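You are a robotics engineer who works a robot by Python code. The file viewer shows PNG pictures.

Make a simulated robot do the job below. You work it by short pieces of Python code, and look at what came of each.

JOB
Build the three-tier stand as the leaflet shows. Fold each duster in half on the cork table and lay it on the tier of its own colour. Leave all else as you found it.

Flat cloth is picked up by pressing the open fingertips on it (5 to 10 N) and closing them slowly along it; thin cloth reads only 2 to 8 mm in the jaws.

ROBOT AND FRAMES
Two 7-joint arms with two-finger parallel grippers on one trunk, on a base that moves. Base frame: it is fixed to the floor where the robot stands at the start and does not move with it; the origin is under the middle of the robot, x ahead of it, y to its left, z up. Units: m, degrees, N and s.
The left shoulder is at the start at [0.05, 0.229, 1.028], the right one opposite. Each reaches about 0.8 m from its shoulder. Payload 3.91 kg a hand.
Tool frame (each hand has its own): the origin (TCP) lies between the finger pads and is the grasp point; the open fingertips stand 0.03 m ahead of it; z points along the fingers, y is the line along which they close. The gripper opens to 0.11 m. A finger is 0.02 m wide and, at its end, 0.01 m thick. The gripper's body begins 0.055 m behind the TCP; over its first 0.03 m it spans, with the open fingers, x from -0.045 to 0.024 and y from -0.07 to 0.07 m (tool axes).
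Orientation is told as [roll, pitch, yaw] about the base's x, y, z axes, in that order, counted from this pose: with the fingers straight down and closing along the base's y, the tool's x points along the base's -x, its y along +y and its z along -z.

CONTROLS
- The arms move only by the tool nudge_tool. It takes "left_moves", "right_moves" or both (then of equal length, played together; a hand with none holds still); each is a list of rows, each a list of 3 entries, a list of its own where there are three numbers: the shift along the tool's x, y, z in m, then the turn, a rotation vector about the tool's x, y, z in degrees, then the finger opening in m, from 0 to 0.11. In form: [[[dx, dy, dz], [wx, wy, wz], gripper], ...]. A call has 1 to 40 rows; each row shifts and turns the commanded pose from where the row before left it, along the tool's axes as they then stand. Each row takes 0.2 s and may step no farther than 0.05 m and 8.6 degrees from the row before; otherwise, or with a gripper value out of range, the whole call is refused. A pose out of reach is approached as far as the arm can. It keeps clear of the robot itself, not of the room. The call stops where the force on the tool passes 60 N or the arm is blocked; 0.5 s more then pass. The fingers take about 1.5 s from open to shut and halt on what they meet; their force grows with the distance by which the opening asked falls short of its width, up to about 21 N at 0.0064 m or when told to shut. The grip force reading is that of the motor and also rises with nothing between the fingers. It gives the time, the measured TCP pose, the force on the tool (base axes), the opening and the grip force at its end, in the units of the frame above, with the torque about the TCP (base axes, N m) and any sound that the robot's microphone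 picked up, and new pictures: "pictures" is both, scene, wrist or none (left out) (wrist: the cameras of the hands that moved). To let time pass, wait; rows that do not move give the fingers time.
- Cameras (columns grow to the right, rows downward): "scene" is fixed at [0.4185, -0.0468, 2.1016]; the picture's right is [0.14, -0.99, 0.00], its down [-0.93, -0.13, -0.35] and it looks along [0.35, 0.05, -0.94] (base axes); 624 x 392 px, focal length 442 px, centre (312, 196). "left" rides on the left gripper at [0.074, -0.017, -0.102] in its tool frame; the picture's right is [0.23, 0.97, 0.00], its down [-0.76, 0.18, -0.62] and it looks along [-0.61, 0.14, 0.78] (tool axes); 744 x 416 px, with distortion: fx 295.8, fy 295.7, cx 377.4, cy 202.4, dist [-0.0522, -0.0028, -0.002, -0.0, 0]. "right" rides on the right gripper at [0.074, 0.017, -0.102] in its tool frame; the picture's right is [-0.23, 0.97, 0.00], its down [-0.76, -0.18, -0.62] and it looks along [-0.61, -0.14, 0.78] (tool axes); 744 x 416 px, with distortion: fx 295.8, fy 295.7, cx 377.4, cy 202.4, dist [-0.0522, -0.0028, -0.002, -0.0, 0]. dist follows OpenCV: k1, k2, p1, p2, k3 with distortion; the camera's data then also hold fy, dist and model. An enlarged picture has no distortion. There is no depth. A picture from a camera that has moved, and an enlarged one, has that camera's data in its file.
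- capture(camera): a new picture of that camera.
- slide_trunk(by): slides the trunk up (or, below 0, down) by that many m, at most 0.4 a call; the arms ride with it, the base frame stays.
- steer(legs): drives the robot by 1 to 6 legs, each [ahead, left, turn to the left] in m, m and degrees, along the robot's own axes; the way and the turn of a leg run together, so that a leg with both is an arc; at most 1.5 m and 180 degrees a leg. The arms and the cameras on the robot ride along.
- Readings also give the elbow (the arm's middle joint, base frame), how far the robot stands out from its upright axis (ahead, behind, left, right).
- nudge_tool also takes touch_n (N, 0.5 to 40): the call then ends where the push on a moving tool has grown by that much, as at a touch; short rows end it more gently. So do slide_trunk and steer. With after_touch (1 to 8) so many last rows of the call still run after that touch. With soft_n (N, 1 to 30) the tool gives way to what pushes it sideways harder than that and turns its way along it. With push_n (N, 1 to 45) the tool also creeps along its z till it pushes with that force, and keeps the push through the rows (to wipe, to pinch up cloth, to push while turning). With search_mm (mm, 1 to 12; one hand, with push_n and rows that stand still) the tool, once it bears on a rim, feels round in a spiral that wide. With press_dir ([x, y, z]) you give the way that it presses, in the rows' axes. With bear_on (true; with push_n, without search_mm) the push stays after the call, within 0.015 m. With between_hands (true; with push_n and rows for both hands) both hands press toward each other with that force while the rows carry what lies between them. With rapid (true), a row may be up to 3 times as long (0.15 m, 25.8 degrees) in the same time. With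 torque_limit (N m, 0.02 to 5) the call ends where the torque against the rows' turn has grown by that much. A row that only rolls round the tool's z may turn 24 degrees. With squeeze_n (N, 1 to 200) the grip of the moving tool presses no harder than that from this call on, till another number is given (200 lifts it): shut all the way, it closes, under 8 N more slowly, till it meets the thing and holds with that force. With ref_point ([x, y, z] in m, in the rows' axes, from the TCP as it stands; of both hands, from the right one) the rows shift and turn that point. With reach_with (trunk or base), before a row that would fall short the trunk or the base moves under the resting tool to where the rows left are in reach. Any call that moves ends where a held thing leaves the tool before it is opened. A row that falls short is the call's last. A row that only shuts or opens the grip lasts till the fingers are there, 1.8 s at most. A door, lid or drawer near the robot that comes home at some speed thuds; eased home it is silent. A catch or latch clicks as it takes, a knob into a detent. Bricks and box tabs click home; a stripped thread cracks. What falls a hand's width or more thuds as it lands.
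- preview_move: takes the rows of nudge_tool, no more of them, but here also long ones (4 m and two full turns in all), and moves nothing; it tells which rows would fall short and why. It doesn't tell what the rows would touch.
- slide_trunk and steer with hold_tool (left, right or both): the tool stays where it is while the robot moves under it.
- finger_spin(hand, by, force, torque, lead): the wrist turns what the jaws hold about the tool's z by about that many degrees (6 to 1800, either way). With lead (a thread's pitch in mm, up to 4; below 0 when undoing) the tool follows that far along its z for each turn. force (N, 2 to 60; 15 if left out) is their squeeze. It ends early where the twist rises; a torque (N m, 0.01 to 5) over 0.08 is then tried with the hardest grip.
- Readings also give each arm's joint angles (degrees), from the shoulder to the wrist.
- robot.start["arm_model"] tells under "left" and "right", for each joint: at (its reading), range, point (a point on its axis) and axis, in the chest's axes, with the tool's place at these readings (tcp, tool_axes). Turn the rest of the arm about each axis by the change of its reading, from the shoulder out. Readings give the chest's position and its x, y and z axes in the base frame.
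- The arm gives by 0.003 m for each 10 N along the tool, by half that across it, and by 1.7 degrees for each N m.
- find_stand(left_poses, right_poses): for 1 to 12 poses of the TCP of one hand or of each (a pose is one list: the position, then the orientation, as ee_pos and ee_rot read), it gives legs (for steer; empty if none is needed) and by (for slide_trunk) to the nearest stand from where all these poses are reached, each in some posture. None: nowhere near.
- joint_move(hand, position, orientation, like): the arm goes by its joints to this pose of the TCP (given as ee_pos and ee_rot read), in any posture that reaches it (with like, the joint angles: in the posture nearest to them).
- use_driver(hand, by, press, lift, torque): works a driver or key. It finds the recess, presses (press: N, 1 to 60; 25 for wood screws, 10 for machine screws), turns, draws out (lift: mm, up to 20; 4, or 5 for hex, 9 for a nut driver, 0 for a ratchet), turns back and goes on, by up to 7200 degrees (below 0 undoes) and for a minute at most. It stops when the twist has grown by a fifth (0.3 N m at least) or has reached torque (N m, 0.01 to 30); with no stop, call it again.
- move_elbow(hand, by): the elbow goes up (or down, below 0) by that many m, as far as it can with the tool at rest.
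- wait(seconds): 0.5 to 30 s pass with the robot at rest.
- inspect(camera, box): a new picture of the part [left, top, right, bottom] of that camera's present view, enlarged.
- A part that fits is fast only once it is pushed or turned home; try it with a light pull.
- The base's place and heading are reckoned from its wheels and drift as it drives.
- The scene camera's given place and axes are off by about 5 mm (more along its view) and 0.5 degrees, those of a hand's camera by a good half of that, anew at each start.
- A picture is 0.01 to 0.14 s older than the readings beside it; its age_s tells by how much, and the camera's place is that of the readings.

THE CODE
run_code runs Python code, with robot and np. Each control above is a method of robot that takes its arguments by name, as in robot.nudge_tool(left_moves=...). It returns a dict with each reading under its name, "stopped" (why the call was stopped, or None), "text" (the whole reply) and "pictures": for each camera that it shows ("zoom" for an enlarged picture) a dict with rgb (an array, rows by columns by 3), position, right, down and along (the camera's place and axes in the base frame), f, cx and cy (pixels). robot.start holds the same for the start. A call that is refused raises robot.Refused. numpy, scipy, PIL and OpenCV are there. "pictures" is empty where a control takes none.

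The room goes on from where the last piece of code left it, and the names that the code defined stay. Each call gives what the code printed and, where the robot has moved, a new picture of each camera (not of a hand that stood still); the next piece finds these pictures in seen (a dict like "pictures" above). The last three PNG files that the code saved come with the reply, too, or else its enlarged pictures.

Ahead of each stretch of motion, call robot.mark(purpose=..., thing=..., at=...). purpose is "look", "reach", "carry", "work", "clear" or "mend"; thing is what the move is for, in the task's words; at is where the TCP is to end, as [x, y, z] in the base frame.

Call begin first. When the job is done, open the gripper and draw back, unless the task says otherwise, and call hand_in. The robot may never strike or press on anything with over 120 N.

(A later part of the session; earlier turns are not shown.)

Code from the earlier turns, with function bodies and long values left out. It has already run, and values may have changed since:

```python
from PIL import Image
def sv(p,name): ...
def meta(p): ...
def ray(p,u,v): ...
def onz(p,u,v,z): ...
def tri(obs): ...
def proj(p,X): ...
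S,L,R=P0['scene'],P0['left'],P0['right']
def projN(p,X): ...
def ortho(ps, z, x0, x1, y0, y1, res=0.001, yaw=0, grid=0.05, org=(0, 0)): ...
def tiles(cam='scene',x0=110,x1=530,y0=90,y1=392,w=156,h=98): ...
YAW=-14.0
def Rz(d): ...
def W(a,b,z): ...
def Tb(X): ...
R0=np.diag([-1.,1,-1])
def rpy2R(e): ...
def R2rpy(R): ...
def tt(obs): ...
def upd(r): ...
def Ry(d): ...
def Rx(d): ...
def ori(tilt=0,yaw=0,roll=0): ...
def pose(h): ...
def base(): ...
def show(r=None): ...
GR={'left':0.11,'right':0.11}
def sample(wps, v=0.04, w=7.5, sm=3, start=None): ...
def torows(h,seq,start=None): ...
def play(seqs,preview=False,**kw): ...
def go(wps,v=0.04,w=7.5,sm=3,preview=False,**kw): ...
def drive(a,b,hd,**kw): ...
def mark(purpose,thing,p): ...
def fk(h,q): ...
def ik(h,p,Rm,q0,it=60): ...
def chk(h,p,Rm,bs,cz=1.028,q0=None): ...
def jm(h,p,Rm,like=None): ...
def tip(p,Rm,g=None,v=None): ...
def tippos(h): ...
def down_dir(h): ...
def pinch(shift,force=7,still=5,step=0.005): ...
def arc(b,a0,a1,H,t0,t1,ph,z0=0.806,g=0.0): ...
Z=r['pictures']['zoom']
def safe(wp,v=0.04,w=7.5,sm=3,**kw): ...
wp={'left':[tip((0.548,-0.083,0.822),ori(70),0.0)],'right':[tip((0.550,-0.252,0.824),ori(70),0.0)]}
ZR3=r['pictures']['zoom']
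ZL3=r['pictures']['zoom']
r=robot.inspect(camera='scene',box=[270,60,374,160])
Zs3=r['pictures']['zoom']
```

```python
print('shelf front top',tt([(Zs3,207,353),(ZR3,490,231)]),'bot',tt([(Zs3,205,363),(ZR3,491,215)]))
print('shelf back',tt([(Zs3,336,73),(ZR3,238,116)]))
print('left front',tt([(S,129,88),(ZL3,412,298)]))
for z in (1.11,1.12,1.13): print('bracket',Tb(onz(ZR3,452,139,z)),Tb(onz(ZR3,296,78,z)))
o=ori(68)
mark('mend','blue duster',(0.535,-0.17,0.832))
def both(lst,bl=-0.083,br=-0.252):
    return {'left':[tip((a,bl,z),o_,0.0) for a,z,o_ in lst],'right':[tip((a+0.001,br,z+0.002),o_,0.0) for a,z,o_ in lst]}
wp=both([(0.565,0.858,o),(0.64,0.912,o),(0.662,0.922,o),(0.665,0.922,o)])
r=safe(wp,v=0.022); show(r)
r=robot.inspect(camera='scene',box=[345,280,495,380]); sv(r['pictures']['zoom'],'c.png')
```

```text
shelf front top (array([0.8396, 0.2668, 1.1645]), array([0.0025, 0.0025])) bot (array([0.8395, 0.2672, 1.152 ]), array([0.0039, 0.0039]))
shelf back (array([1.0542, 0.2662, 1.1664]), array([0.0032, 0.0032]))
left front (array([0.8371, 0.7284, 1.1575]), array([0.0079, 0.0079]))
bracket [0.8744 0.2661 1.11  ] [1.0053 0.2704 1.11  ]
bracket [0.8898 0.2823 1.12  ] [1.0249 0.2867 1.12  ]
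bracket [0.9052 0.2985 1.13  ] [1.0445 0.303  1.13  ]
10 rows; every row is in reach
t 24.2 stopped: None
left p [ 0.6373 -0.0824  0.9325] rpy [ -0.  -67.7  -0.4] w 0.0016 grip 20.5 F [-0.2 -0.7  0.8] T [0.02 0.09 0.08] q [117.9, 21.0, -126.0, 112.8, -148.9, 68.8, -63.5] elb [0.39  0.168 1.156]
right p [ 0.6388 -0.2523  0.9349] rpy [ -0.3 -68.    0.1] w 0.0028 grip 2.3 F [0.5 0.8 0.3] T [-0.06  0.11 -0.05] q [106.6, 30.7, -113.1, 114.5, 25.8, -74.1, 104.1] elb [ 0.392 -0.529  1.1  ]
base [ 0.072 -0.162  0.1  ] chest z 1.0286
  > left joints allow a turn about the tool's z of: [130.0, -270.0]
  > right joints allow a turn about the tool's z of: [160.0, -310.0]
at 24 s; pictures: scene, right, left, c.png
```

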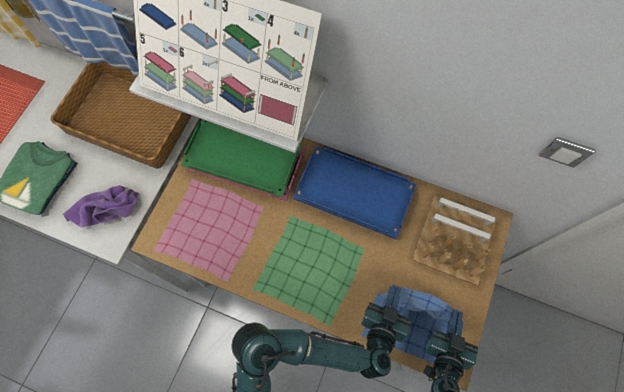

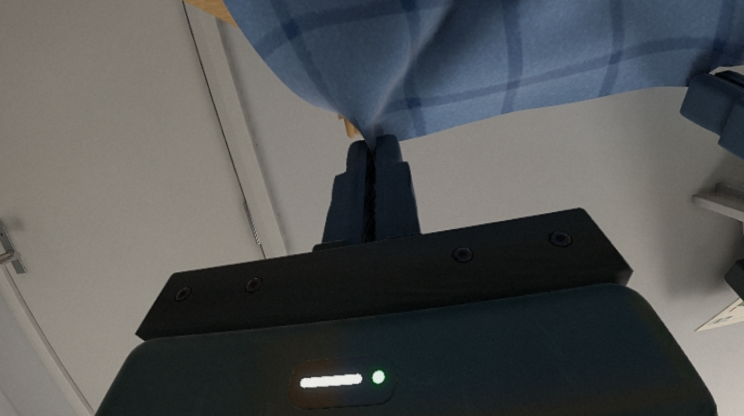

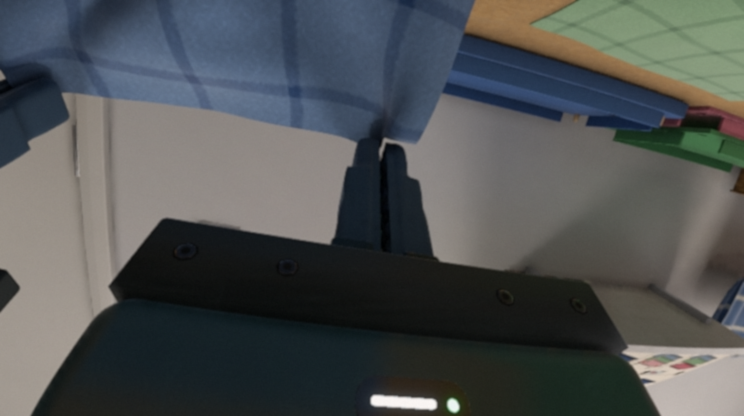

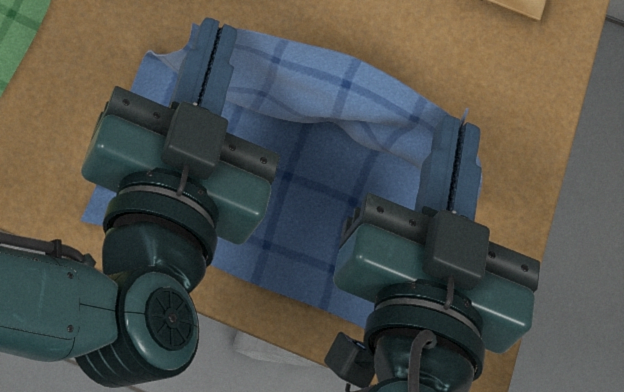

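```python
mark('work','blue duster',(0.53,-0.17,0.835))
wp=both([(0.63,0.893,o),(0.59,0.853,o),(0.556,0.824,ori(70))],bl=-0.081,br=-0.254)
r=safe(wp,v=0.02); show(r); print(tippos('left'),tippos('right'))
r=robot.inspect(camera='scene',box=[345,280,495,380]); Z=r['pictures']['zoom']; sv(Z,'c.png')
```

```text
10 rows; every row is in reach
t 26.5 stopped: None
left p [ 0.5285 -0.0818  0.8337] rpy [  0.1 -70.1   0.1] w 0.0016 grip 20.7 F [-0.2 -1.2  1.3] T [0.   0.11 0.05] q [104.4, 14.8, -132.8, 128.2, -164.2, 94.1, -45.8] elb [0.421 0.137 1.091]
right p [ 0.5284 -0.2532  0.8356] rpy [  0.  -70.1  -0. ] w 0.0028 grip 2.1 F [0.4 1.3 0.8] T [-0.03  0.16 -0.01] q [93.4, 27.9, -122.8, 130.7, 5.8, -95.5, 119.4] elb [ 0.408 -0.516  1.034]
base [ 0.072 -0.162  0.1  ] chest z 1.0286
  > left joints allow a turn about the tool's z of: [140.0, -210.0]
  > right joints allow a turn about the tool's z of: [140.0, -320.0]
[ 0.5567 -0.0817  0.8235] [ 0.5567 -0.2532  0.8254]
at 27 s; pictures: scene, right, left, c.png
```

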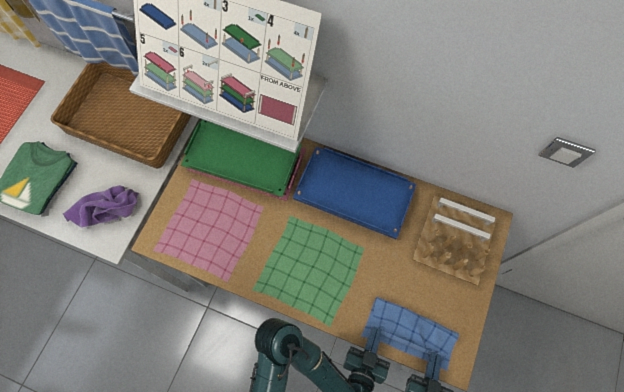

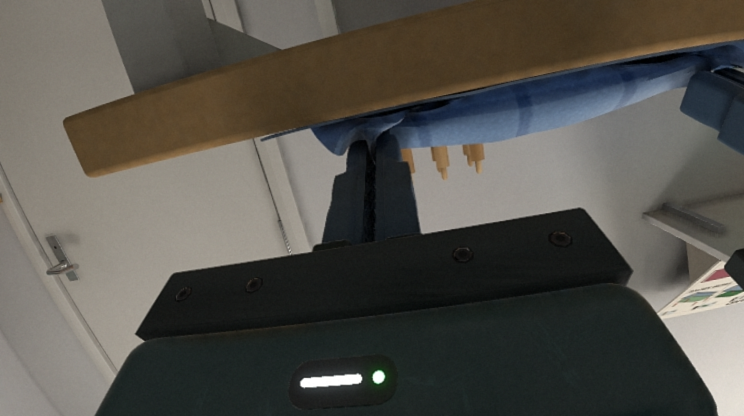

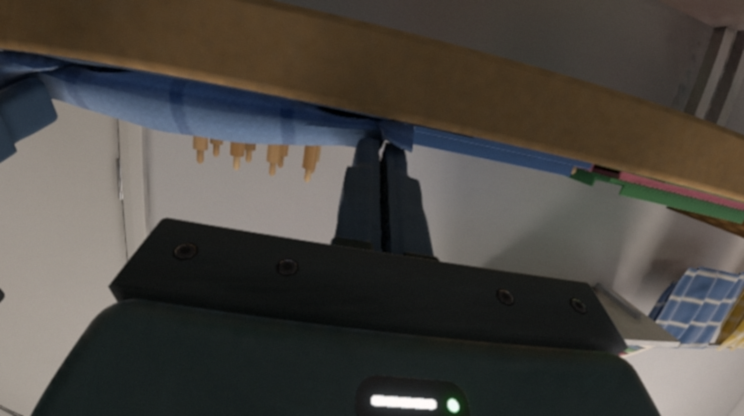

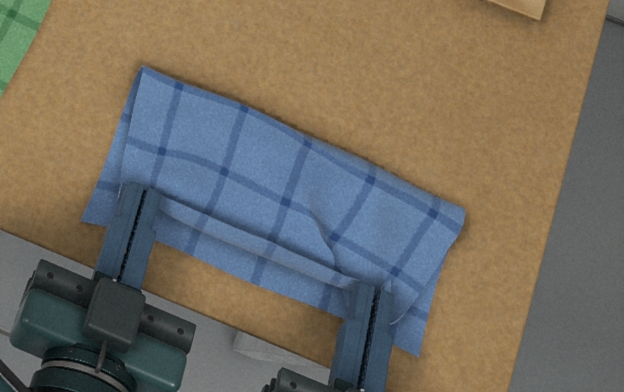

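```python
print(Tb(onz(Z,142,67,0.81)),Tb(onz(Z,465,211,0.81)),Tb(onz(Z,81,221,0.803)),Tb(onz(Z,419,356,0.803)))
def seqto(h,lst): return [tip(p,o_,g) for p,o_,g in lst]
o=ori(70)
mark('clear','blue duster',(0.52,-0.17,0.885))
sq={}
for h,b,s,dz in(('left',-0.081,1,0),('right',-0.254,-1,0.002)):
    sq[h]=seqto(h,[((0.550,b,0.8205+dz),o,0),((0.544,b,0.818+dz),o,0),((0.541,b,0.818+dz),o,0.01),((0.538,b+0.002*s,0.818+dz),o,0.02),((0.535,b+0.004*s,0.819+dz),o,0.03),((0.532,b+0.005*s,0.821+dz),o,0.04),((0.528,b+0.005*s,0.827+dz),ori(68),0.04),((0.525,b+0.005*s,0.838+dz),ori(62),0.04),((0.525,b+0.005*s,0.85+dz),ori(54),0.04),((0.528,b+0.005*s,0.858+dz),ori(46),0.04),((0.53,b+0.005*s,0.86+dz),ori(40),0.04)])
r=play(sq); show(r)
r=robot.inspect(camera='scene',box=[345,280,495,380]); Z=r['pictures']['zoom']; sv(Z,'c.png')
```

```text
[ 0.6507 -0.0504  0.81  ] [ 0.6414 -0.297   0.81  ] [ 0.5329 -0.0459  0.803 ] [ 0.5367 -0.2949  0.803 ]
t 29.2 stopped: None
left p [ 0.5102 -0.0768  0.8833] rpy [  0.1 -40.2   0.1] w 0.04 grip 0.1 F [-0.1 -0.4  0.7] T [0.04 0.05 0.03] q [119.3, 26.1, -118.9, 128.2, -119.9, 71.1, -70.2] elb [0.378 0.192 1.161]
right p [ 0.5113 -0.259   0.8862] rpy [  0.3 -39.7  -0.2] w 0.0402 grip 0.1 F [0.2 0.1 0.2] T [-0.03  0.05  0.  ] q [105.3, 36.2, -104.8, 130.1, 55.8, -81.7, 99.4] elb [ 0.379 -0.554  1.093]
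base [ 0.072 -0.162  0.1  ] chest z 1.0293
  > left joints allow a turn about the tool's z of: [120.0, -280.0]
  > right joints allow a turn about the tool's z of: [110.0, -300.0]
at 29 s; pictures: scene, right, left, c.png
```

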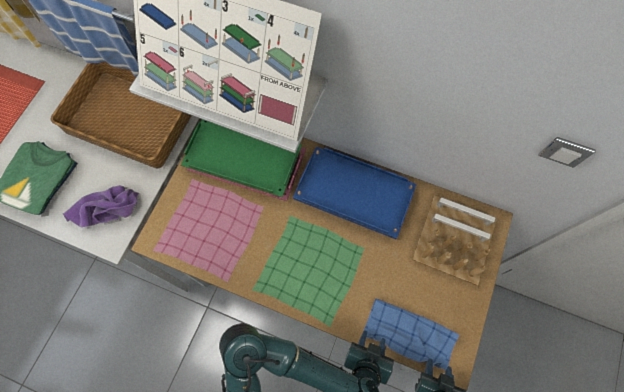

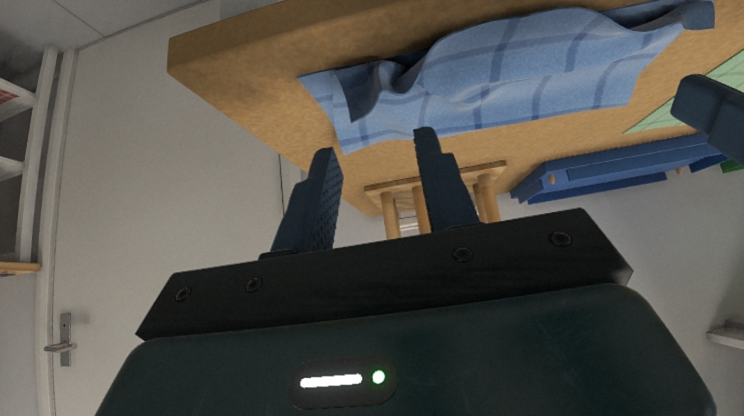

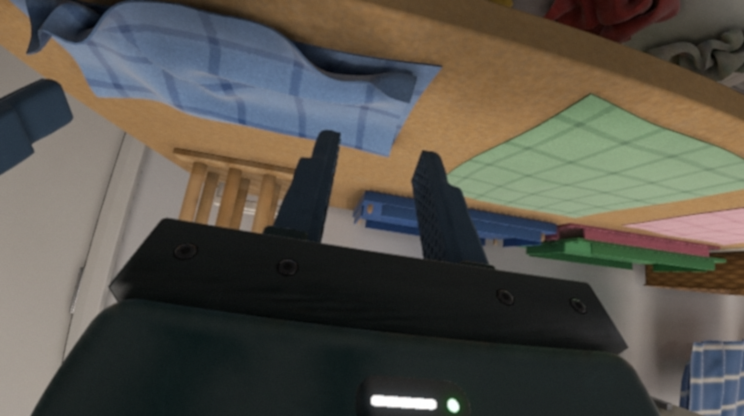

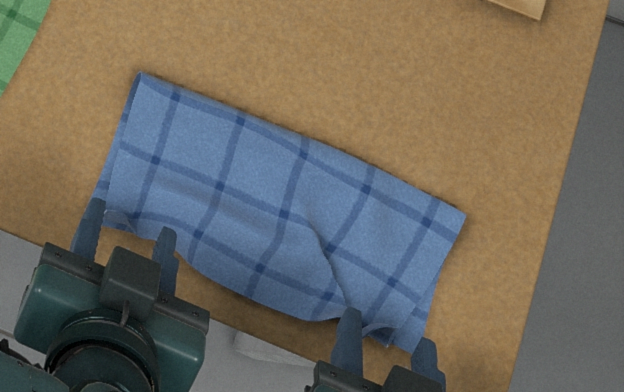

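```python
r=robot.inspect(camera='right',box=[280,0,600,180]); ZR4=r['pictures']['zoom']; sv(ZR4,'a.png')
r=robot.inspect(camera='left',box=[160,0,480,180]); ZL4=r['pictures']['zoom']; sv(ZL4,'b.png')
Image.fromarray(ortho([Z],0.806,0.48,0.70,-0.34,0.0,res=0.0004,yaw=YAW,grid=0.02)).save('c.png')
```

```text
at 29 s; pictures: a.png, b.png, c.png
```

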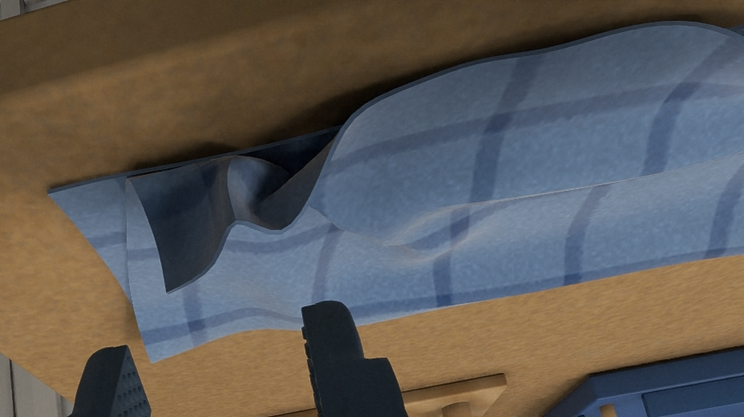

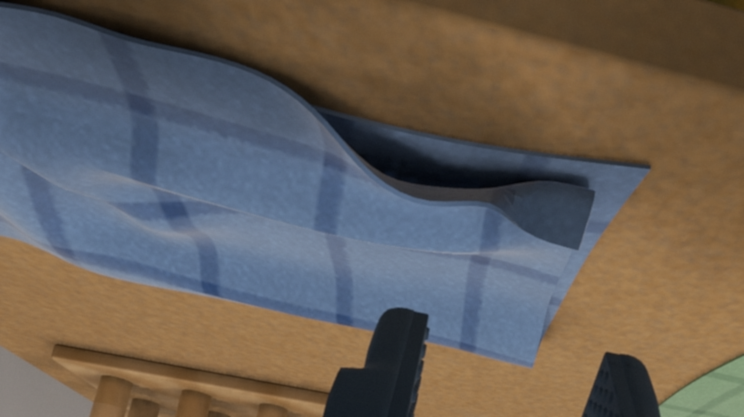

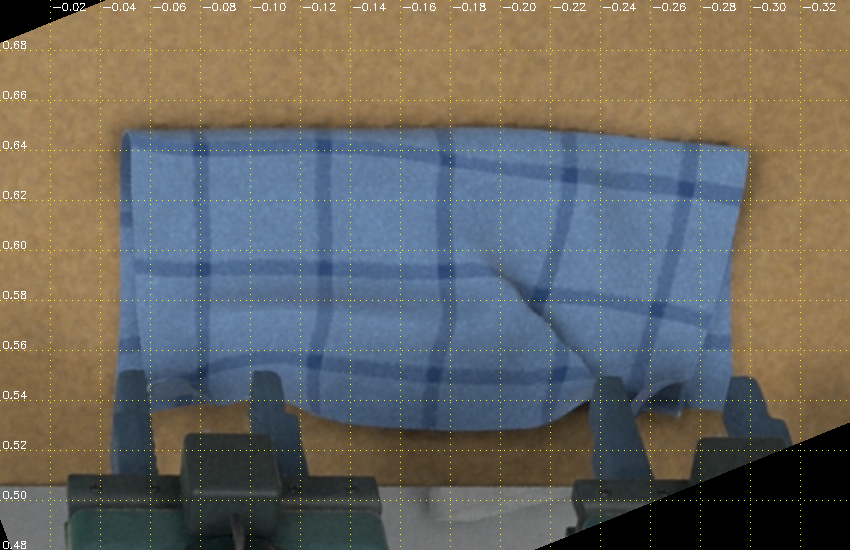

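```python
o=ori(30)
mark('work','blue duster',(0.50,-0.17,0.85))
wp={'left':[tip((0.595,-0.079,0.85),o,0.02),tip((0.60,-0.079,0.8135),o,0.02,0.02),tip((0.59,-0.078,0.8125),o,0.02,0.012),tip((0.512,-0.066,0.8115),o,0.02,0.014),tip((0.51,-0.066,0.87),ori(20),0.04)],
    'right':[tip((0.60,-0.243,0.85),o,0.03),tip((0.605,-0.241,0.8155),o,0.03,0.02),tip((0.595,-0.243,0.8145),o,0.03,0.012),tip((0.512,-0.278,0.8135),o,0.03,0.014),tip((0.51,-0.278,0.87),ori(20),0.04)]}
r=safe(wp,sm=2); show(r)
r=robot.inspect(camera='scene',box=[345,280,495,380]); Z=r['pictures']['zoom']; sv(Z,'c.png')
```

```text
14 rows; every row is in reach
t 32.4 stopped: None
left p [ 0.5001 -0.0645  0.8987] rpy [ -0.  -19.8   0.1] w 0.04 grip 0.0 F [ 0.2 -0.3  0.2] T [0.03 0.03 0.01] q [121.8, 30.4, -114.7, 119.2, -89.8, 68.8, -93.6] elb [0.363 0.213 1.167]
right p [ 0.4987 -0.2781  0.8975] rpy [ -0.1 -20.1   0.1] w 0.0398 grip 0.2 F [-0.   0.2 -0.2] T [-0.03 -0.01  0.01] q [107.4, 40.0, -99.4, 122.1, 82.3, -81.7, 82.9] elb [ 0.366 -0.57   1.1  ]
base [ 0.072 -0.162  0.1  ] chest z 1.0281
  > left joints allow a turn about the tool's z of: [70.0, -260.0]
  > right joints allow a turn about the tool's z of: [90.0, -250.0]
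at 32 s; pictures: scene, right, left, c.png
```

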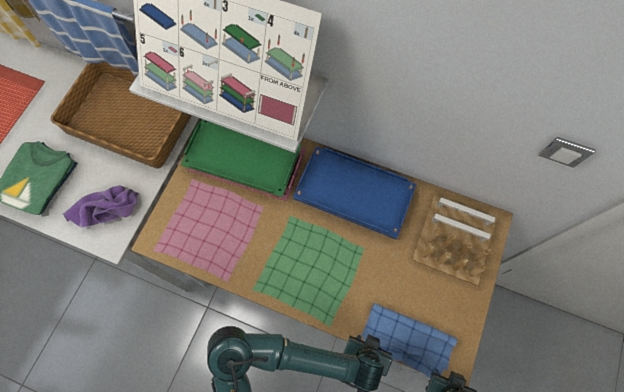

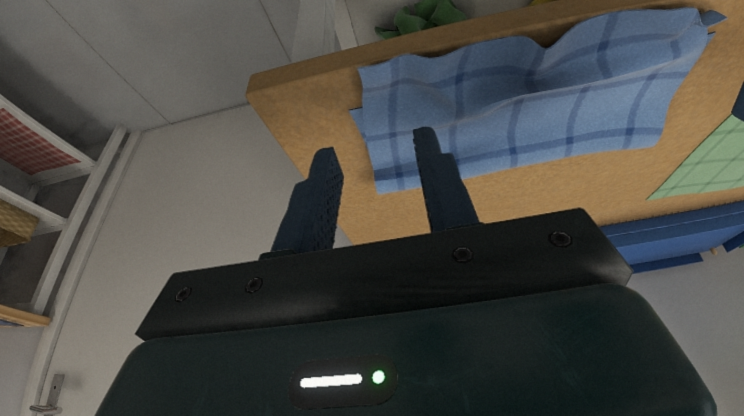

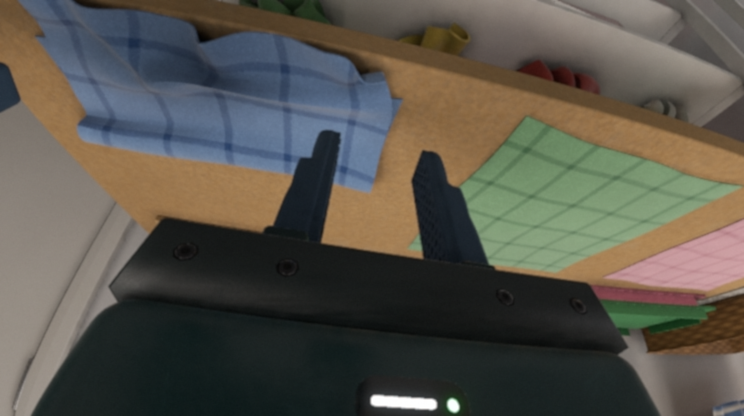

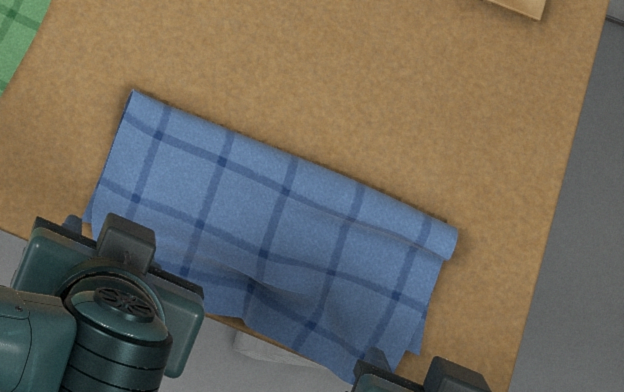

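```python
L5,R5=seen['left'],seen['right']
Image.fromarray(ortho([Z],0.806,0.47,0.68,-0.34,0.0,res=0.0004,yaw=YAW,grid=0.02)).save('c.png')
r=robot.inspect(camera='right',box=[330,0,744,230]); ZR5=r['pictures']['zoom']; sv(ZR5,'a.png')
r=robot.inspect(camera='left',box=[10,0,424,230]); ZL5=r['pictures']['zoom']; sv(ZL5,'b.png')
print('top R corner',tt([(R5,358,67)]+[(Z,362,389)]), Tb(onz(R5,358,67,0.807)),'bottom R',Tb(onz(R5,349,110,0.805)))
print('top L corner',Tb(onz(L5,383,72,0.807)),'bottom L',Tb(onz(L5,403,100,0.803)))
```

```text
top R corner (array([ 0.5037, -0.2756,  0.7931]), array([0.009, 0.009])) [ 0.4979 -0.2826  0.807 ] bottom R [ 0.5293 -0.2976  0.805 ]
top L corner [ 0.506  -0.0669  0.807 ] bottom L [ 0.5259 -0.0483  0.803 ]
at 32 s; pictures: c.png, a.png, b.png
```

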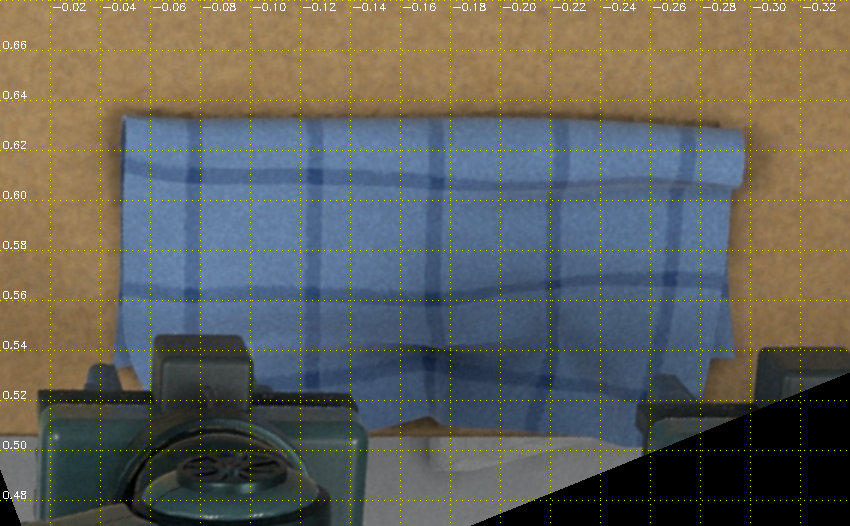

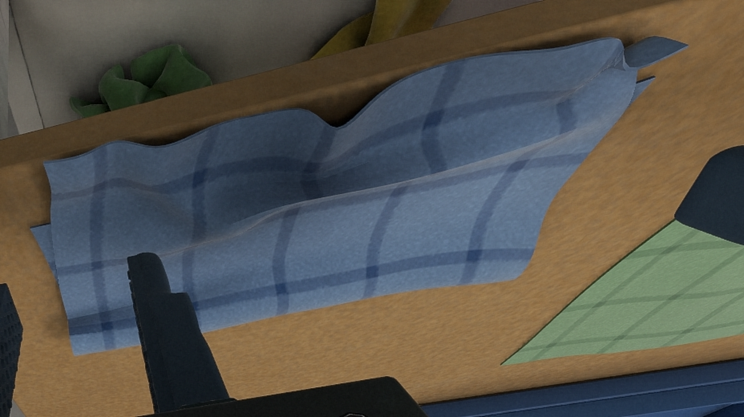

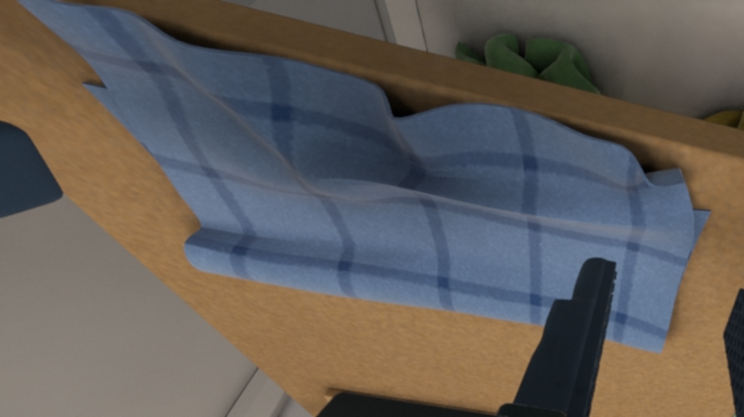

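```python
o=ori(12)
mark('mend','blue duster',(0.61,-0.17,0.838))
wp={'left':[tip((0.575,-0.085,0.85),o,0.04),tip((0.585,-0.085,0.8125),o,0.04,0.02)],
    'right':[tip((0.572,-0.252,0.85),o,0.04),tip((0.58,-0.250,0.8145),o,0.04,0.02)]}
r=safe(wp); show(r)
def wipe(d,force,still=3,n=6,end=1):
    sq={}
    for h in d:
        p,Rm=pose(h); g=GR[h]
        sq[h]=[(p,Rm,g)]*still+[(p+np.array(d[h])*(i+1)/n,Rm,g) for i in range(n)]; sq[h]+=[sq[h][-1]]*end
    return play(sq,push_n=force,press_dir=down_dir(list(d)[0]))
r=wipe({'left':(0.026,0.002,0),'right':(0.034,-0.006,0)},2.0); show(r); print(tippos('left'),tippos('right'))
r=robot.inspect(camera='scene',box=[345,280,495,380]); Z=r['pictures']['zoom']; sv(Z,'c.png')
```

```text
6 rows; every row is in reach
t 34.0 stopped: None
left p [ 0.5788 -0.0862  0.8412] rpy [ -0.1 -12.   -0.2] w 0.04 grip 0.0 F [-0.3 -0.1  0.5] T [ 0.   -0.02  0.  ] q [109.0, 21.5, -115.1, 94.4, -84.8, 67.0, -109.9] elb [0.405 0.168 1.116]
right p [ 0.5749 -0.2503  0.8439] rpy [  0.1 -12.    0.1] w 0.0398 grip 0.0 F [0.1 0.1 0.2] T [-0.03  0.02  0.  ] q [99.3, 28.8, -101.7, 97.6, 85.8, -77.4, 69.5] elb [ 0.403 -0.518  1.069]
base [ 0.072 -0.162  0.1  ] chest z 1.0281
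  > left joints allow a turn about the tool's z of: [60.0, -290.0]
  > right joints allow a turn about the tool's z of: [100.0, -240.0]
t 36.4 stopped: None
left p [ 0.6039 -0.0835  0.8355] rpy [ -0.1 -12.   -0.2] w 0.0398 grip 0.1 F [-1.  -0.5  1.8] T [0.02 0.   0.02] q [106.8, 20.0, -114.8, 87.9, -84.2, 67.0, -114.6] elb [0.411 0.161 1.106]
right p [ 0.6077 -0.2564  0.8372] rpy [  0.1 -12.    0.1] w 0.0398 grip 0.1 F [-0.7  0.2  1.7] T [-0.04  0.    0.  ] q [97.4, 26.9, -101.2, 89.3, 86.0, -76.7, 63.4] elb [ 0.409 -0.509  1.061]
base [ 0.072 -0.162  0.1  ] chest z 1.0281
  > left joints allow a turn about the tool's z of: [50.0, -300.0]
  > right joints allow a turn about the tool's z of: [110.0, -230.0]
[ 0.6102 -0.0835  0.8062] [ 0.6139 -0.2563  0.8079]
at 36 s; pictures: scene, right, left, c.png
```

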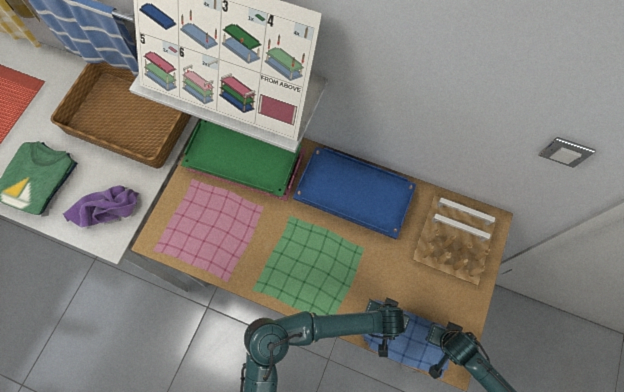

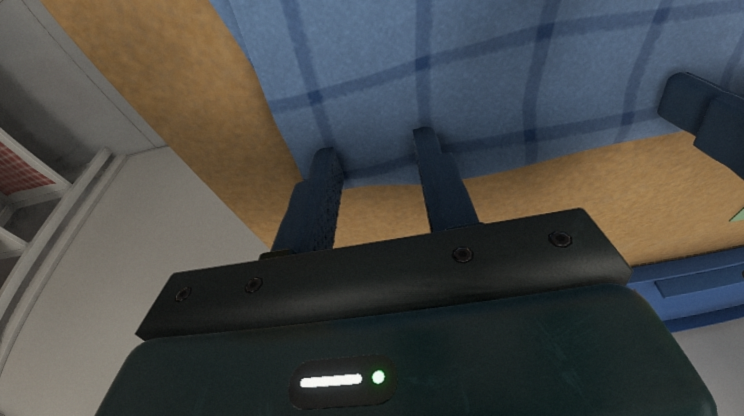

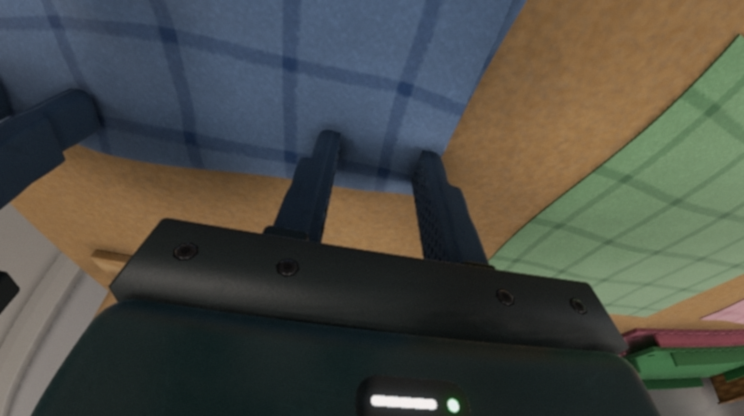

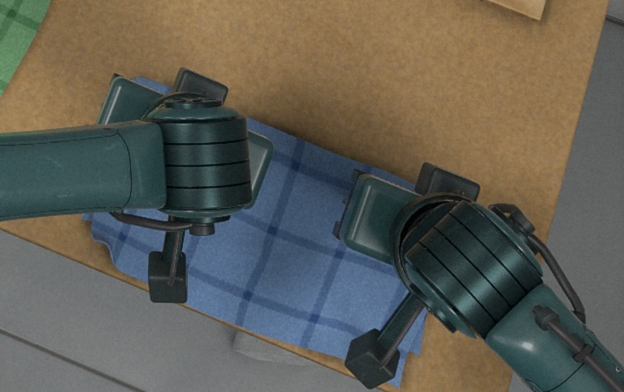

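```python
Image.fromarray(ortho([Z],0.804,0.47,0.68,-0.34,0.0,res=0.0004,yaw=YAW,grid=0.02)).save('c.png')
```

```text
at 36 s; pictures: c.png
```

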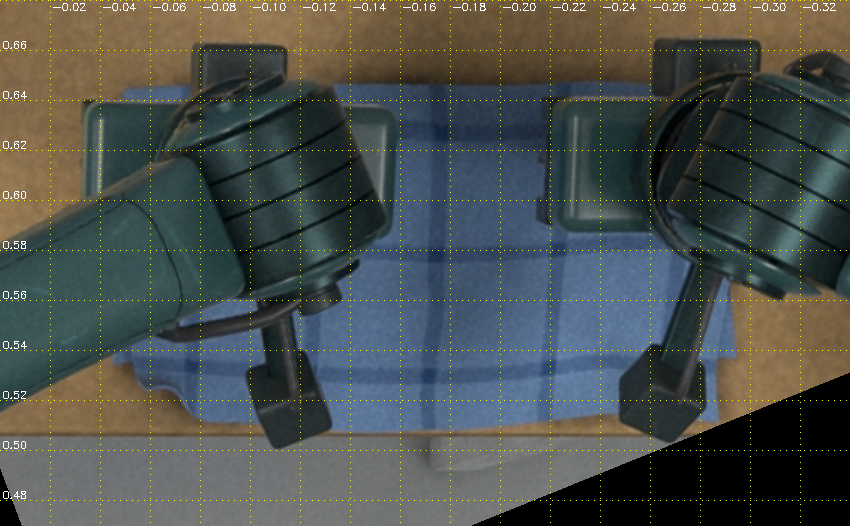

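```python
r=wipe({'left':(0.023,0.001,0),'right':(0.023,-0.002,0)},2.0,still=1,n=5); show(r)
mark('clear','blue duster',(0.62,-0.17,0.93))
wp={'left':[tip(tippos('left')+[0,0,0.03],o,0.04),tip((0.62,-0.07,0.91),ori(10,-25),0.04)],'right':[tip(tippos('right')+[0,0,0.03],o,0.04),tip((0.62,-0.27,0.91),ori(10,25),0.04)]}
r=safe(wp); show(r)
r=robot.inspect(camera='scene',box=[345,280,495,380]); Z=r['pictures']['zoom']
Image.fromarray(ortho([Z],0.804,0.47,0.70,-0.34,0.0,res=0.0004,yaw=YAW,grid=0.02)).save('c.png')
```

```text
t 38.3 stopped: None
left p [ 0.6266 -0.0823  0.8354] rpy [  0.  -12.1  -0.2] w 0.04 grip 0.1 F [-1.3  0.1  2.3] T [0.05 0.   0.01] q [105.2, 18.3, -114.0, 81.6, -83.2, 67.6, -119.0] elb [0.415 0.152 1.099]
right p [ 0.6306 -0.2587  0.8375] rpy [  0.1 -11.9   0.1] w 0.0398 grip 0.1 F [-1.8 -0.3  2.7] T [ 0.    0.04 -0.01] q [96.4, 25.0, -100.5, 83.0, 86.6, -76.7, 59.0] elb [ 0.414 -0.499  1.057]
base [ 0.072 -0.162  0.1  ] chest z 1.0281
  > left joints allow a turn about the tool's z of: [50.0, -300.0]
  > right joints allow a turn about the tool's z of: [110.0, -230.0]
7 rows; every row is in reach
t 40.2 stopped: None
left p [ 0.6167 -0.0678  0.9398] rpy [ -0.2  -9.9 -25.1] w 0.04 grip 0.1 F [-0.1  0.1  0.2] T [-0.01 -0.   -0.01] q [111.7, 23.7, -104.6, 81.0, -74.3, 79.2, -150.4] elb [0.396 0.179 1.131]
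right p [ 0.6153 -0.2713  0.9392] rpy [ -0.2 -10.2  25. ] w 0.0398 grip 0.1 F [0.1 0.  0.1] T [-0.02  0.03  0.  ] q [104.4, 29.0, -93.5, 83.8, 96.9, -86.1, 30.1] elb [ 0.399 -0.519  1.097]
base [ 0.072 -0.162  0.1  ] chest z 1.0281
  > left joints allow a turn about the tool's z of: [20.0, -340.0]
  > right joints allow a turn about the tool's z of: [140.0, -200.0]
at 40 s; pictures: scene, right, left, c.png
```

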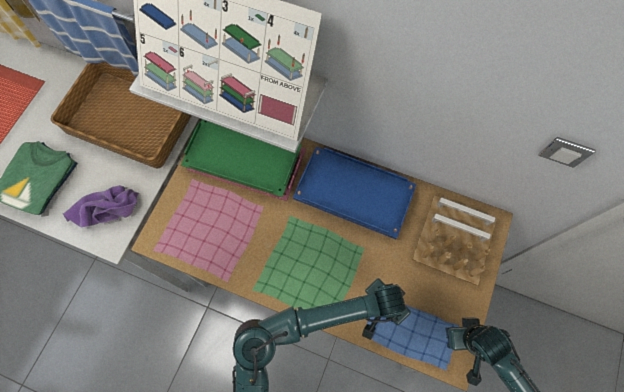

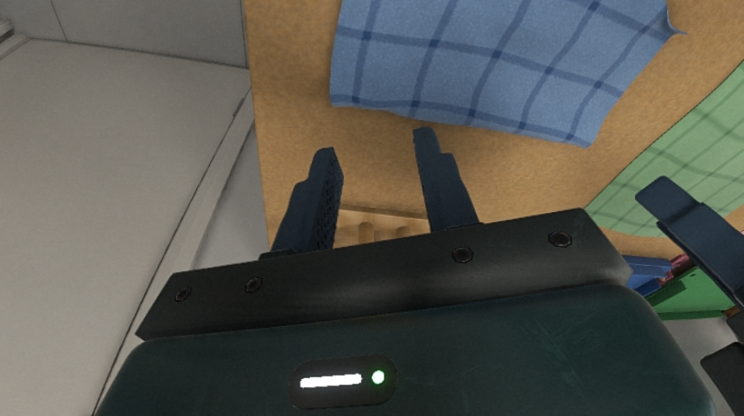

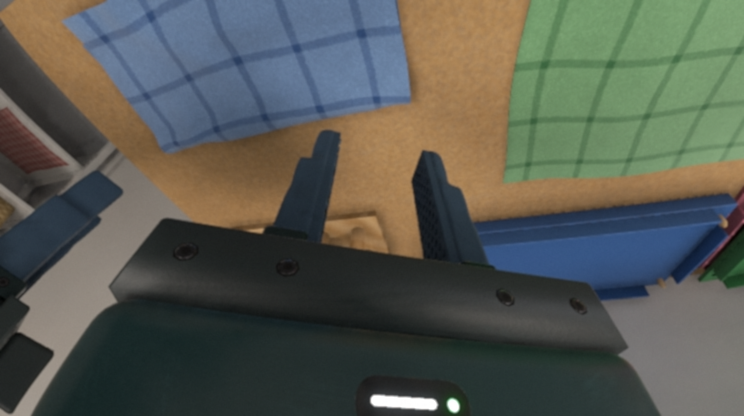

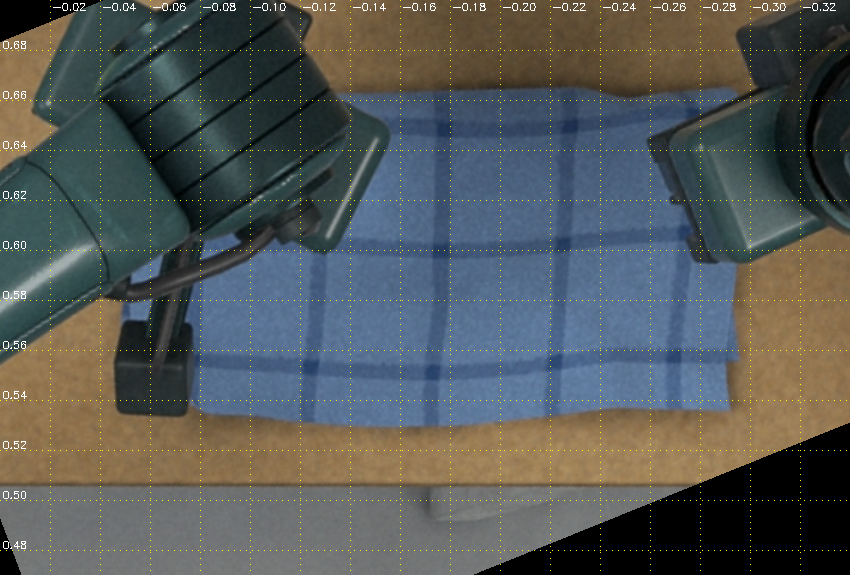

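```python
def ori2(tilt=0,spin=90,yaw=0): return Rz(yaw)@Ry(-tilt)@Rz(spin)@R0
for cz in(1.028,1.10):
  bs=(0.145,0.16,-2)
  for h,b in(('left',0.255),('right',0.055)):
    q=chk(h,(0.765,b,0.832),ori2(0,90,-2),bs,cz)
    p=tip((0.55,b+0.012,0.825),ori2(60,90,-2)); q=chk(h,p[0],p[1],bs,cz,q0=q)
r=robot.inspect(camera='scene',box=[245,205,375,335]); Zg=r['pictures']['zoom']
Image.fromarray(ortho([Zg],0.80,0.5,0.82,0.0,0.32,res=0.0005,yaw=YAW,grid=0.02)).save('c.png')
```

```text
left [0.765 0.255 0.832] err 0.0000 q [  95.   11. -103.   46.  -78.   84.  -56.] elb [0.51 0.41 1.05] wr [0.77 0.26 1.02]
left [0.524 0.268 0.84 ] err 0.0170 q [ 106.   25. -131.  144. -160.   98.   42.] elb [0.49 0.5  1.09] wr [0.37 0.27 0.93]
right [0.765 0.055 0.832] err 0.0000 q [ 89.   4. -90.  37.  90. -90. -57.] elb [ 0.5  -0.08  1.02] wr [0.76 0.05 1.02]
right [0.524 0.068 0.84 ] err 0.0000 q [  86.   26. -111.  141.   16. -107.   25.] elb [ 0.47 -0.2   1.  ] wr [0.36 0.07 0.94]
left [0.765 0.255 0.832] err 0.0000 q [  87.    9. -102.   43.  -83.   79.  -57.] elb [0.51 0.41 1.08] wr [0.77 0.26 1.02]
left [0.524 0.268 0.84 ] err 0.0013 q [ 103.   10. -147.  138. -164.   96.   61.] elb [0.51 0.42 1.15] wr [0.36 0.27 0.94]
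right [0.765 0.055 0.832] err 0.0000 q [ 82.   2. -89.  33.  85. -84. -59.] elb [ 0.49 -0.07  1.06] wr [0.76 0.05 1.02]
right [0.524 0.068 0.84 ] err 0.0000 q [  60.   31. -103.  133.   -7. -103.   10.] elb [ 0.42 -0.22  0.96] wr [0.36 0.07 0.94]
at 40 s; pictures: c.png
```

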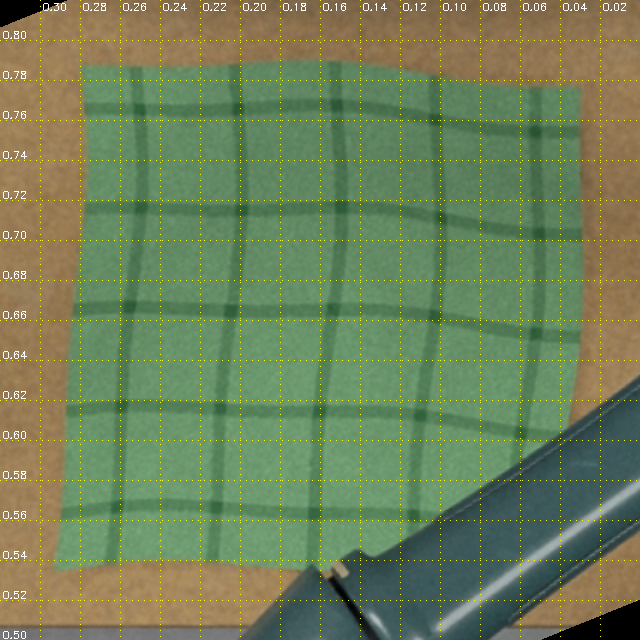

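```python
mark('reach','green duster',(0.76,0.155,0.83))
r=drive(0.135,0.16,-2); show(r)
o=ori2(0,90,-2)
wp={'left':[tip((0.745,0.255,0.88),ori2(0,75,-2),0.035),tip((0.760,0.253,0.822),o,0.035,0.025)],'right':[tip((0.735,0.045,0.88),ori2(0,82,-2),0.035),tip((0.750,0.055,0.824),o,0.035,0.025)]}
r=safe(wp,w=8.2); show(r); print(tippos('left'),tippos('right'))
```

```text
t 43.7 stopped: None
left p [0.6813 0.2312 0.9392] rpy [ -0.2  -9.8 -27.3] w 0.04 grip 0.0 F [-0.1 -0.1  0. ] T [ 0.01 -0.02  0.  ] q [111.7, 23.7, -104.7, 81.0, -74.3, 79.1, -150.3] elb [0.471 0.487 1.131]
right p [0.6719 0.0276 0.9386] rpy [ -0.2 -10.2  22.6] w 0.0398 grip 0.0 F [-0.1 -0.   0.2] T [-0.01 -0.01  0.  ] q [104.3, 29.0, -93.5, 83.9, 96.8, -86.1, 30.1] elb [ 0.444 -0.211  1.096]
base [ 0.139  0.164 -2.1  ] chest z 1.0282
17 rows; every row is in reach
t 47.5 stopped: None
left p [0.76   0.253  0.8519] rpy [ 0.2  0.  88. ] w 0.034 grip 0.1 F [0.  0.  0.3] T [-0.01 -0.    0.  ] q [100.3, 7.6, -114.9, 42.8, -65.5, 82.3, -58.6] elb [0.502 0.402 1.075]
right p [0.7505 0.0553 0.8536] rpy [ 0.2 -0.1 87.7] w 0.0368 grip 0.0 F [-0.3 -0.1  0.2] T [-0.   -0.04  0.  ] q [92.9, 5.6, -93.8, 40.3, 94.7, -90.1, -55.2] elb [ 0.487 -0.089  1.042]
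base [ 0.139  0.164 -2.1  ] chest z 1.0278
  > left joints allow a turn about the tool's z of: [110.0, -230.0]
  > right joints allow a turn about the tool's z of: [230.0, -110.0]
[0.7599 0.253  0.8219] [0.7504 0.0554 0.8236]
at 47 s; pictures: scene, right, left
```

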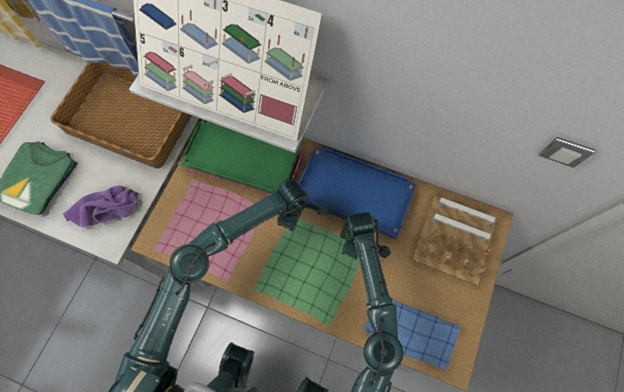

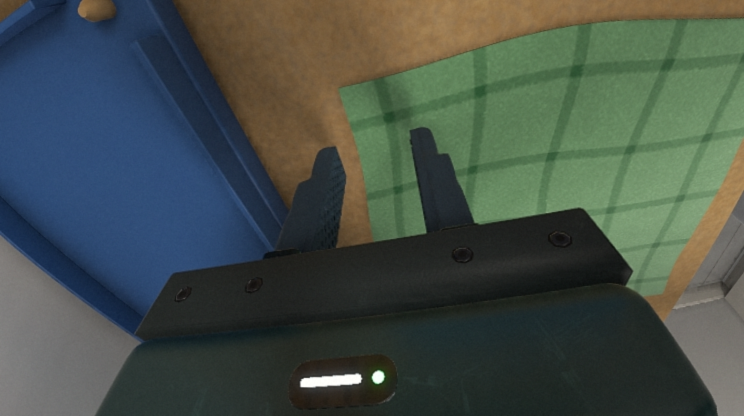

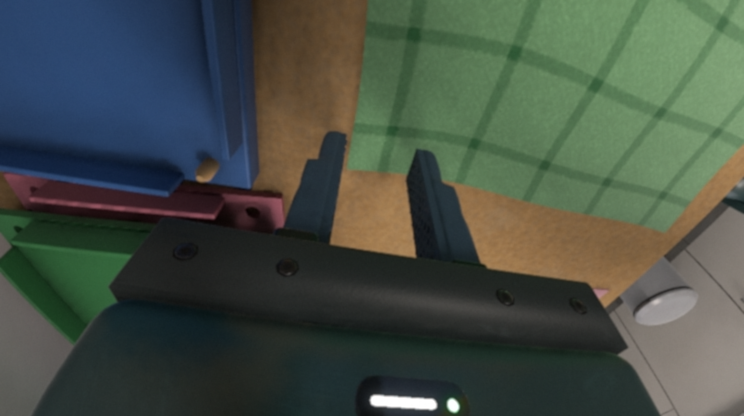

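```python
L6,R6=seen['left'],seen['right']
print('L: BL',Tb(onz(L6,349,171,0.802)),'edge',Tb(onz(L6,356,125,0.802)),'FL',Tb(onz(L6,667,231,0.802)))
print('R: BR',Tb(onz(R6,338,88,0.804)),'edge',Tb(onz(R6,354,135,0.804)),'FL',Tb(onz(R6,663,294,0.804)))
print('pins',Tb(onz(L6,212,165,0.82)),Tb(onz(R6,103,8,0.82)))
```

```text
L: BL [0.7723 0.2779 0.802 ] edge [0.7726 0.2475 0.802 ] FL [0.5242 0.2846 0.802 ]
R: BR [0.7613 0.0233 0.804 ] edge [0.7616 0.0502 0.804 ] FL [0.5254 0.2849 0.804 ]
pins [0.8458 0.2763 0.82  ] [ 0.8396 -0.0399  0.82  ]
at 47 s; pictures: none, as the robot has not moved
```

```python
o=ori2(0,90,-2)
wp={'left':[tip((0.748,0.253,0.813),o,0.032),tip((0.748,0.253,0.808),o,0.032)],'right':[tip((0.737,0.049,0.815),o,0.032),tip((0.737,0.049,0.810),o,0.032)]}
r=safe(wp,v=0.015,sm=2)
mark('work','green duster',(0.53,0.16,0.835))
r=pinch({'left':(-0.014,0.0005,0),'right':(-0.014,0.0005,0)},still=4,step=0.004); show(r); print(tippos('left'),tippos('right'))
r=robot.inspect(camera='left',box=[290,80,470,182]); sv(r['pictures']['zoom'],'a.png')
r=robot.inspect(camera='right',box=[280,80,460,182]); sv(r['pictures']['zoom'],'b.png')
```

```text
3 rows; every row is in reach
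t 51.8 stopped: None
left p [0.736  0.2531 0.8331] rpy [-0.8  0.3 88.1] w 0.008 grip 20.5 F [ 5.  -1.6  7.5] T [-0.08 -0.11 -0.01] q [101.4, 13.2, -115.7, 56.7, -67.8, 76.8, -51.2] elb [0.498 0.432 1.08 ]
right p [0.7239 0.0502 0.834 ] rpy [-0.8 -0.1 88.4] w 0.0 grip 3.7 F [4.7 1.1 7.1] T [-0.   -0.11  0.02] q [91.3, 13.3, -93.7, 56.4, 92.5, -87.3, -47.6] elb [ 0.482 -0.13   1.033]
base [ 0.139  0.164 -2.1  ] chest z 1.0278
  > left joints allow a turn about the tool's z of: [120.0, -230.0]
  > right joints allow a turn about the tool's z of: [220.0, -120.0]
[0.7365 0.2529 0.8031] [0.7243 0.0502 0.804 ]
at 52 s; pictures: scene, right, left, a.png, b.png
```

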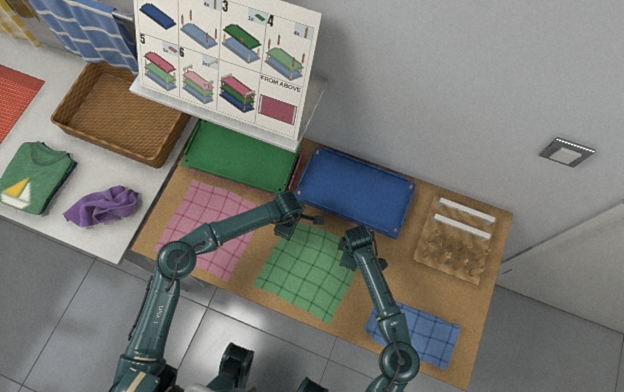

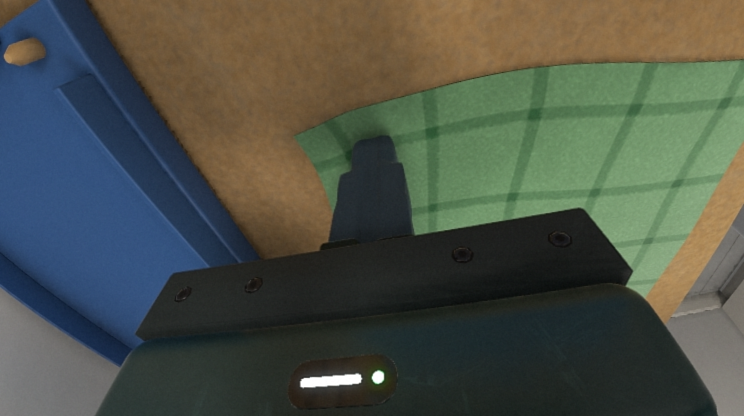

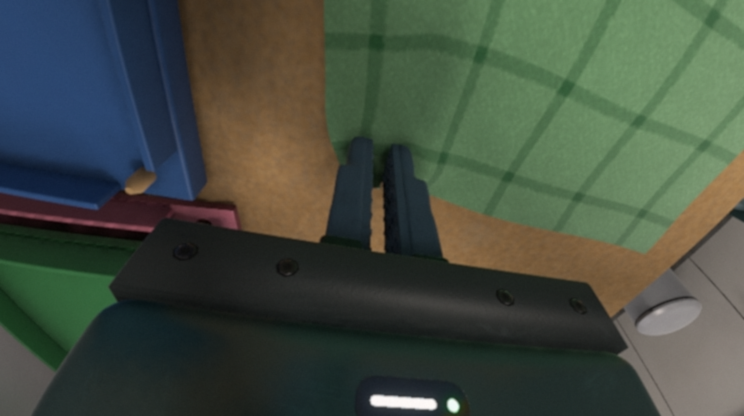

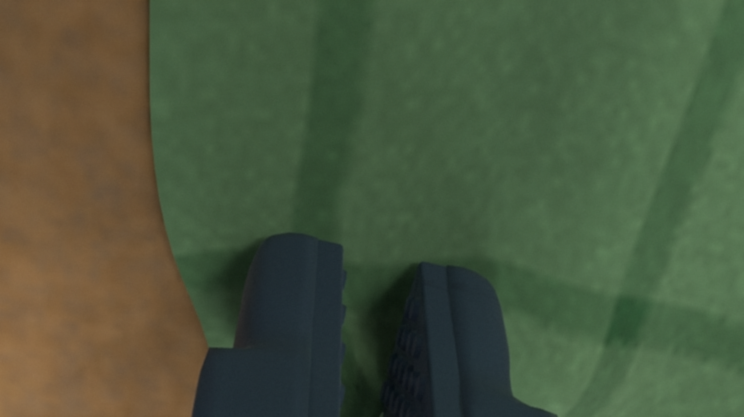

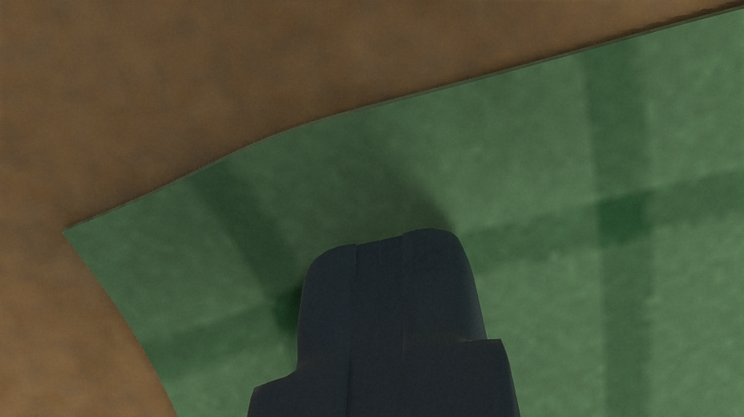

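```python
r=upd(robot.wait(seconds=0.5)); show(r)
R7=robot.capture(camera='right')['pictures']['right']; L7=robot.capture(camera='left')['pictures']['left']
print('R corner',Tb(onz(R7,295,135,0.804)),'edge',Tb(onz(R7,318,170,0.804)),Tb(onz(R7,330,205,0.804)))
print('L edge',Tb(onz(L7,326,110,0.803)),Tb(onz(L7,338,160,0.803)),'FL',Tb(onz(L7,646,253,0.803)))
r=robot.inspect(camera='right',box=[310,110,434,180]); sv(r['pictures']['zoom'],'b.png')
r=robot.inspect(camera='left',box=[320,130,444,200]); sv(r['pictures']['zoom'],'a.png')
```

```text
t 52.3 stopped: None
left p [0.7359 0.2532 0.8332] rpy [-0.8  0.4 88.1] w 0.008 grip 20.4 F [ 5.1 -1.8  7.2] T [-0.06 -0.11 -0.01] q [101.5, 13.2, -115.7, 56.8, -67.8, 76.7, -51.2] elb [0.498 0.432 1.08 ]
right p [0.7239 0.0502 0.834 ] rpy [-0.8 -0.1 88.4] w 0.0 grip 3.7 F [4.4 0.9 6.7] T [-0.01 -0.13  0.03] q [91.3, 13.4, -93.7, 56.4, 92.5, -87.3, -47.6] elb [ 0.481 -0.132  1.033]
base [ 0.139  0.164 -2.1  ] chest z 1.0278
R corner [0.7594 0.029  0.804 ] edge [0.756  0.0508 0.804 ] [0.7583 0.0749 0.804 ]
L edge [0.7642 0.2345 0.803 ] [0.7556 0.26   0.803 ] FL [0.5373 0.2895 0.803 ]
at 52 s; pictures: scene, b.png, a.png
```

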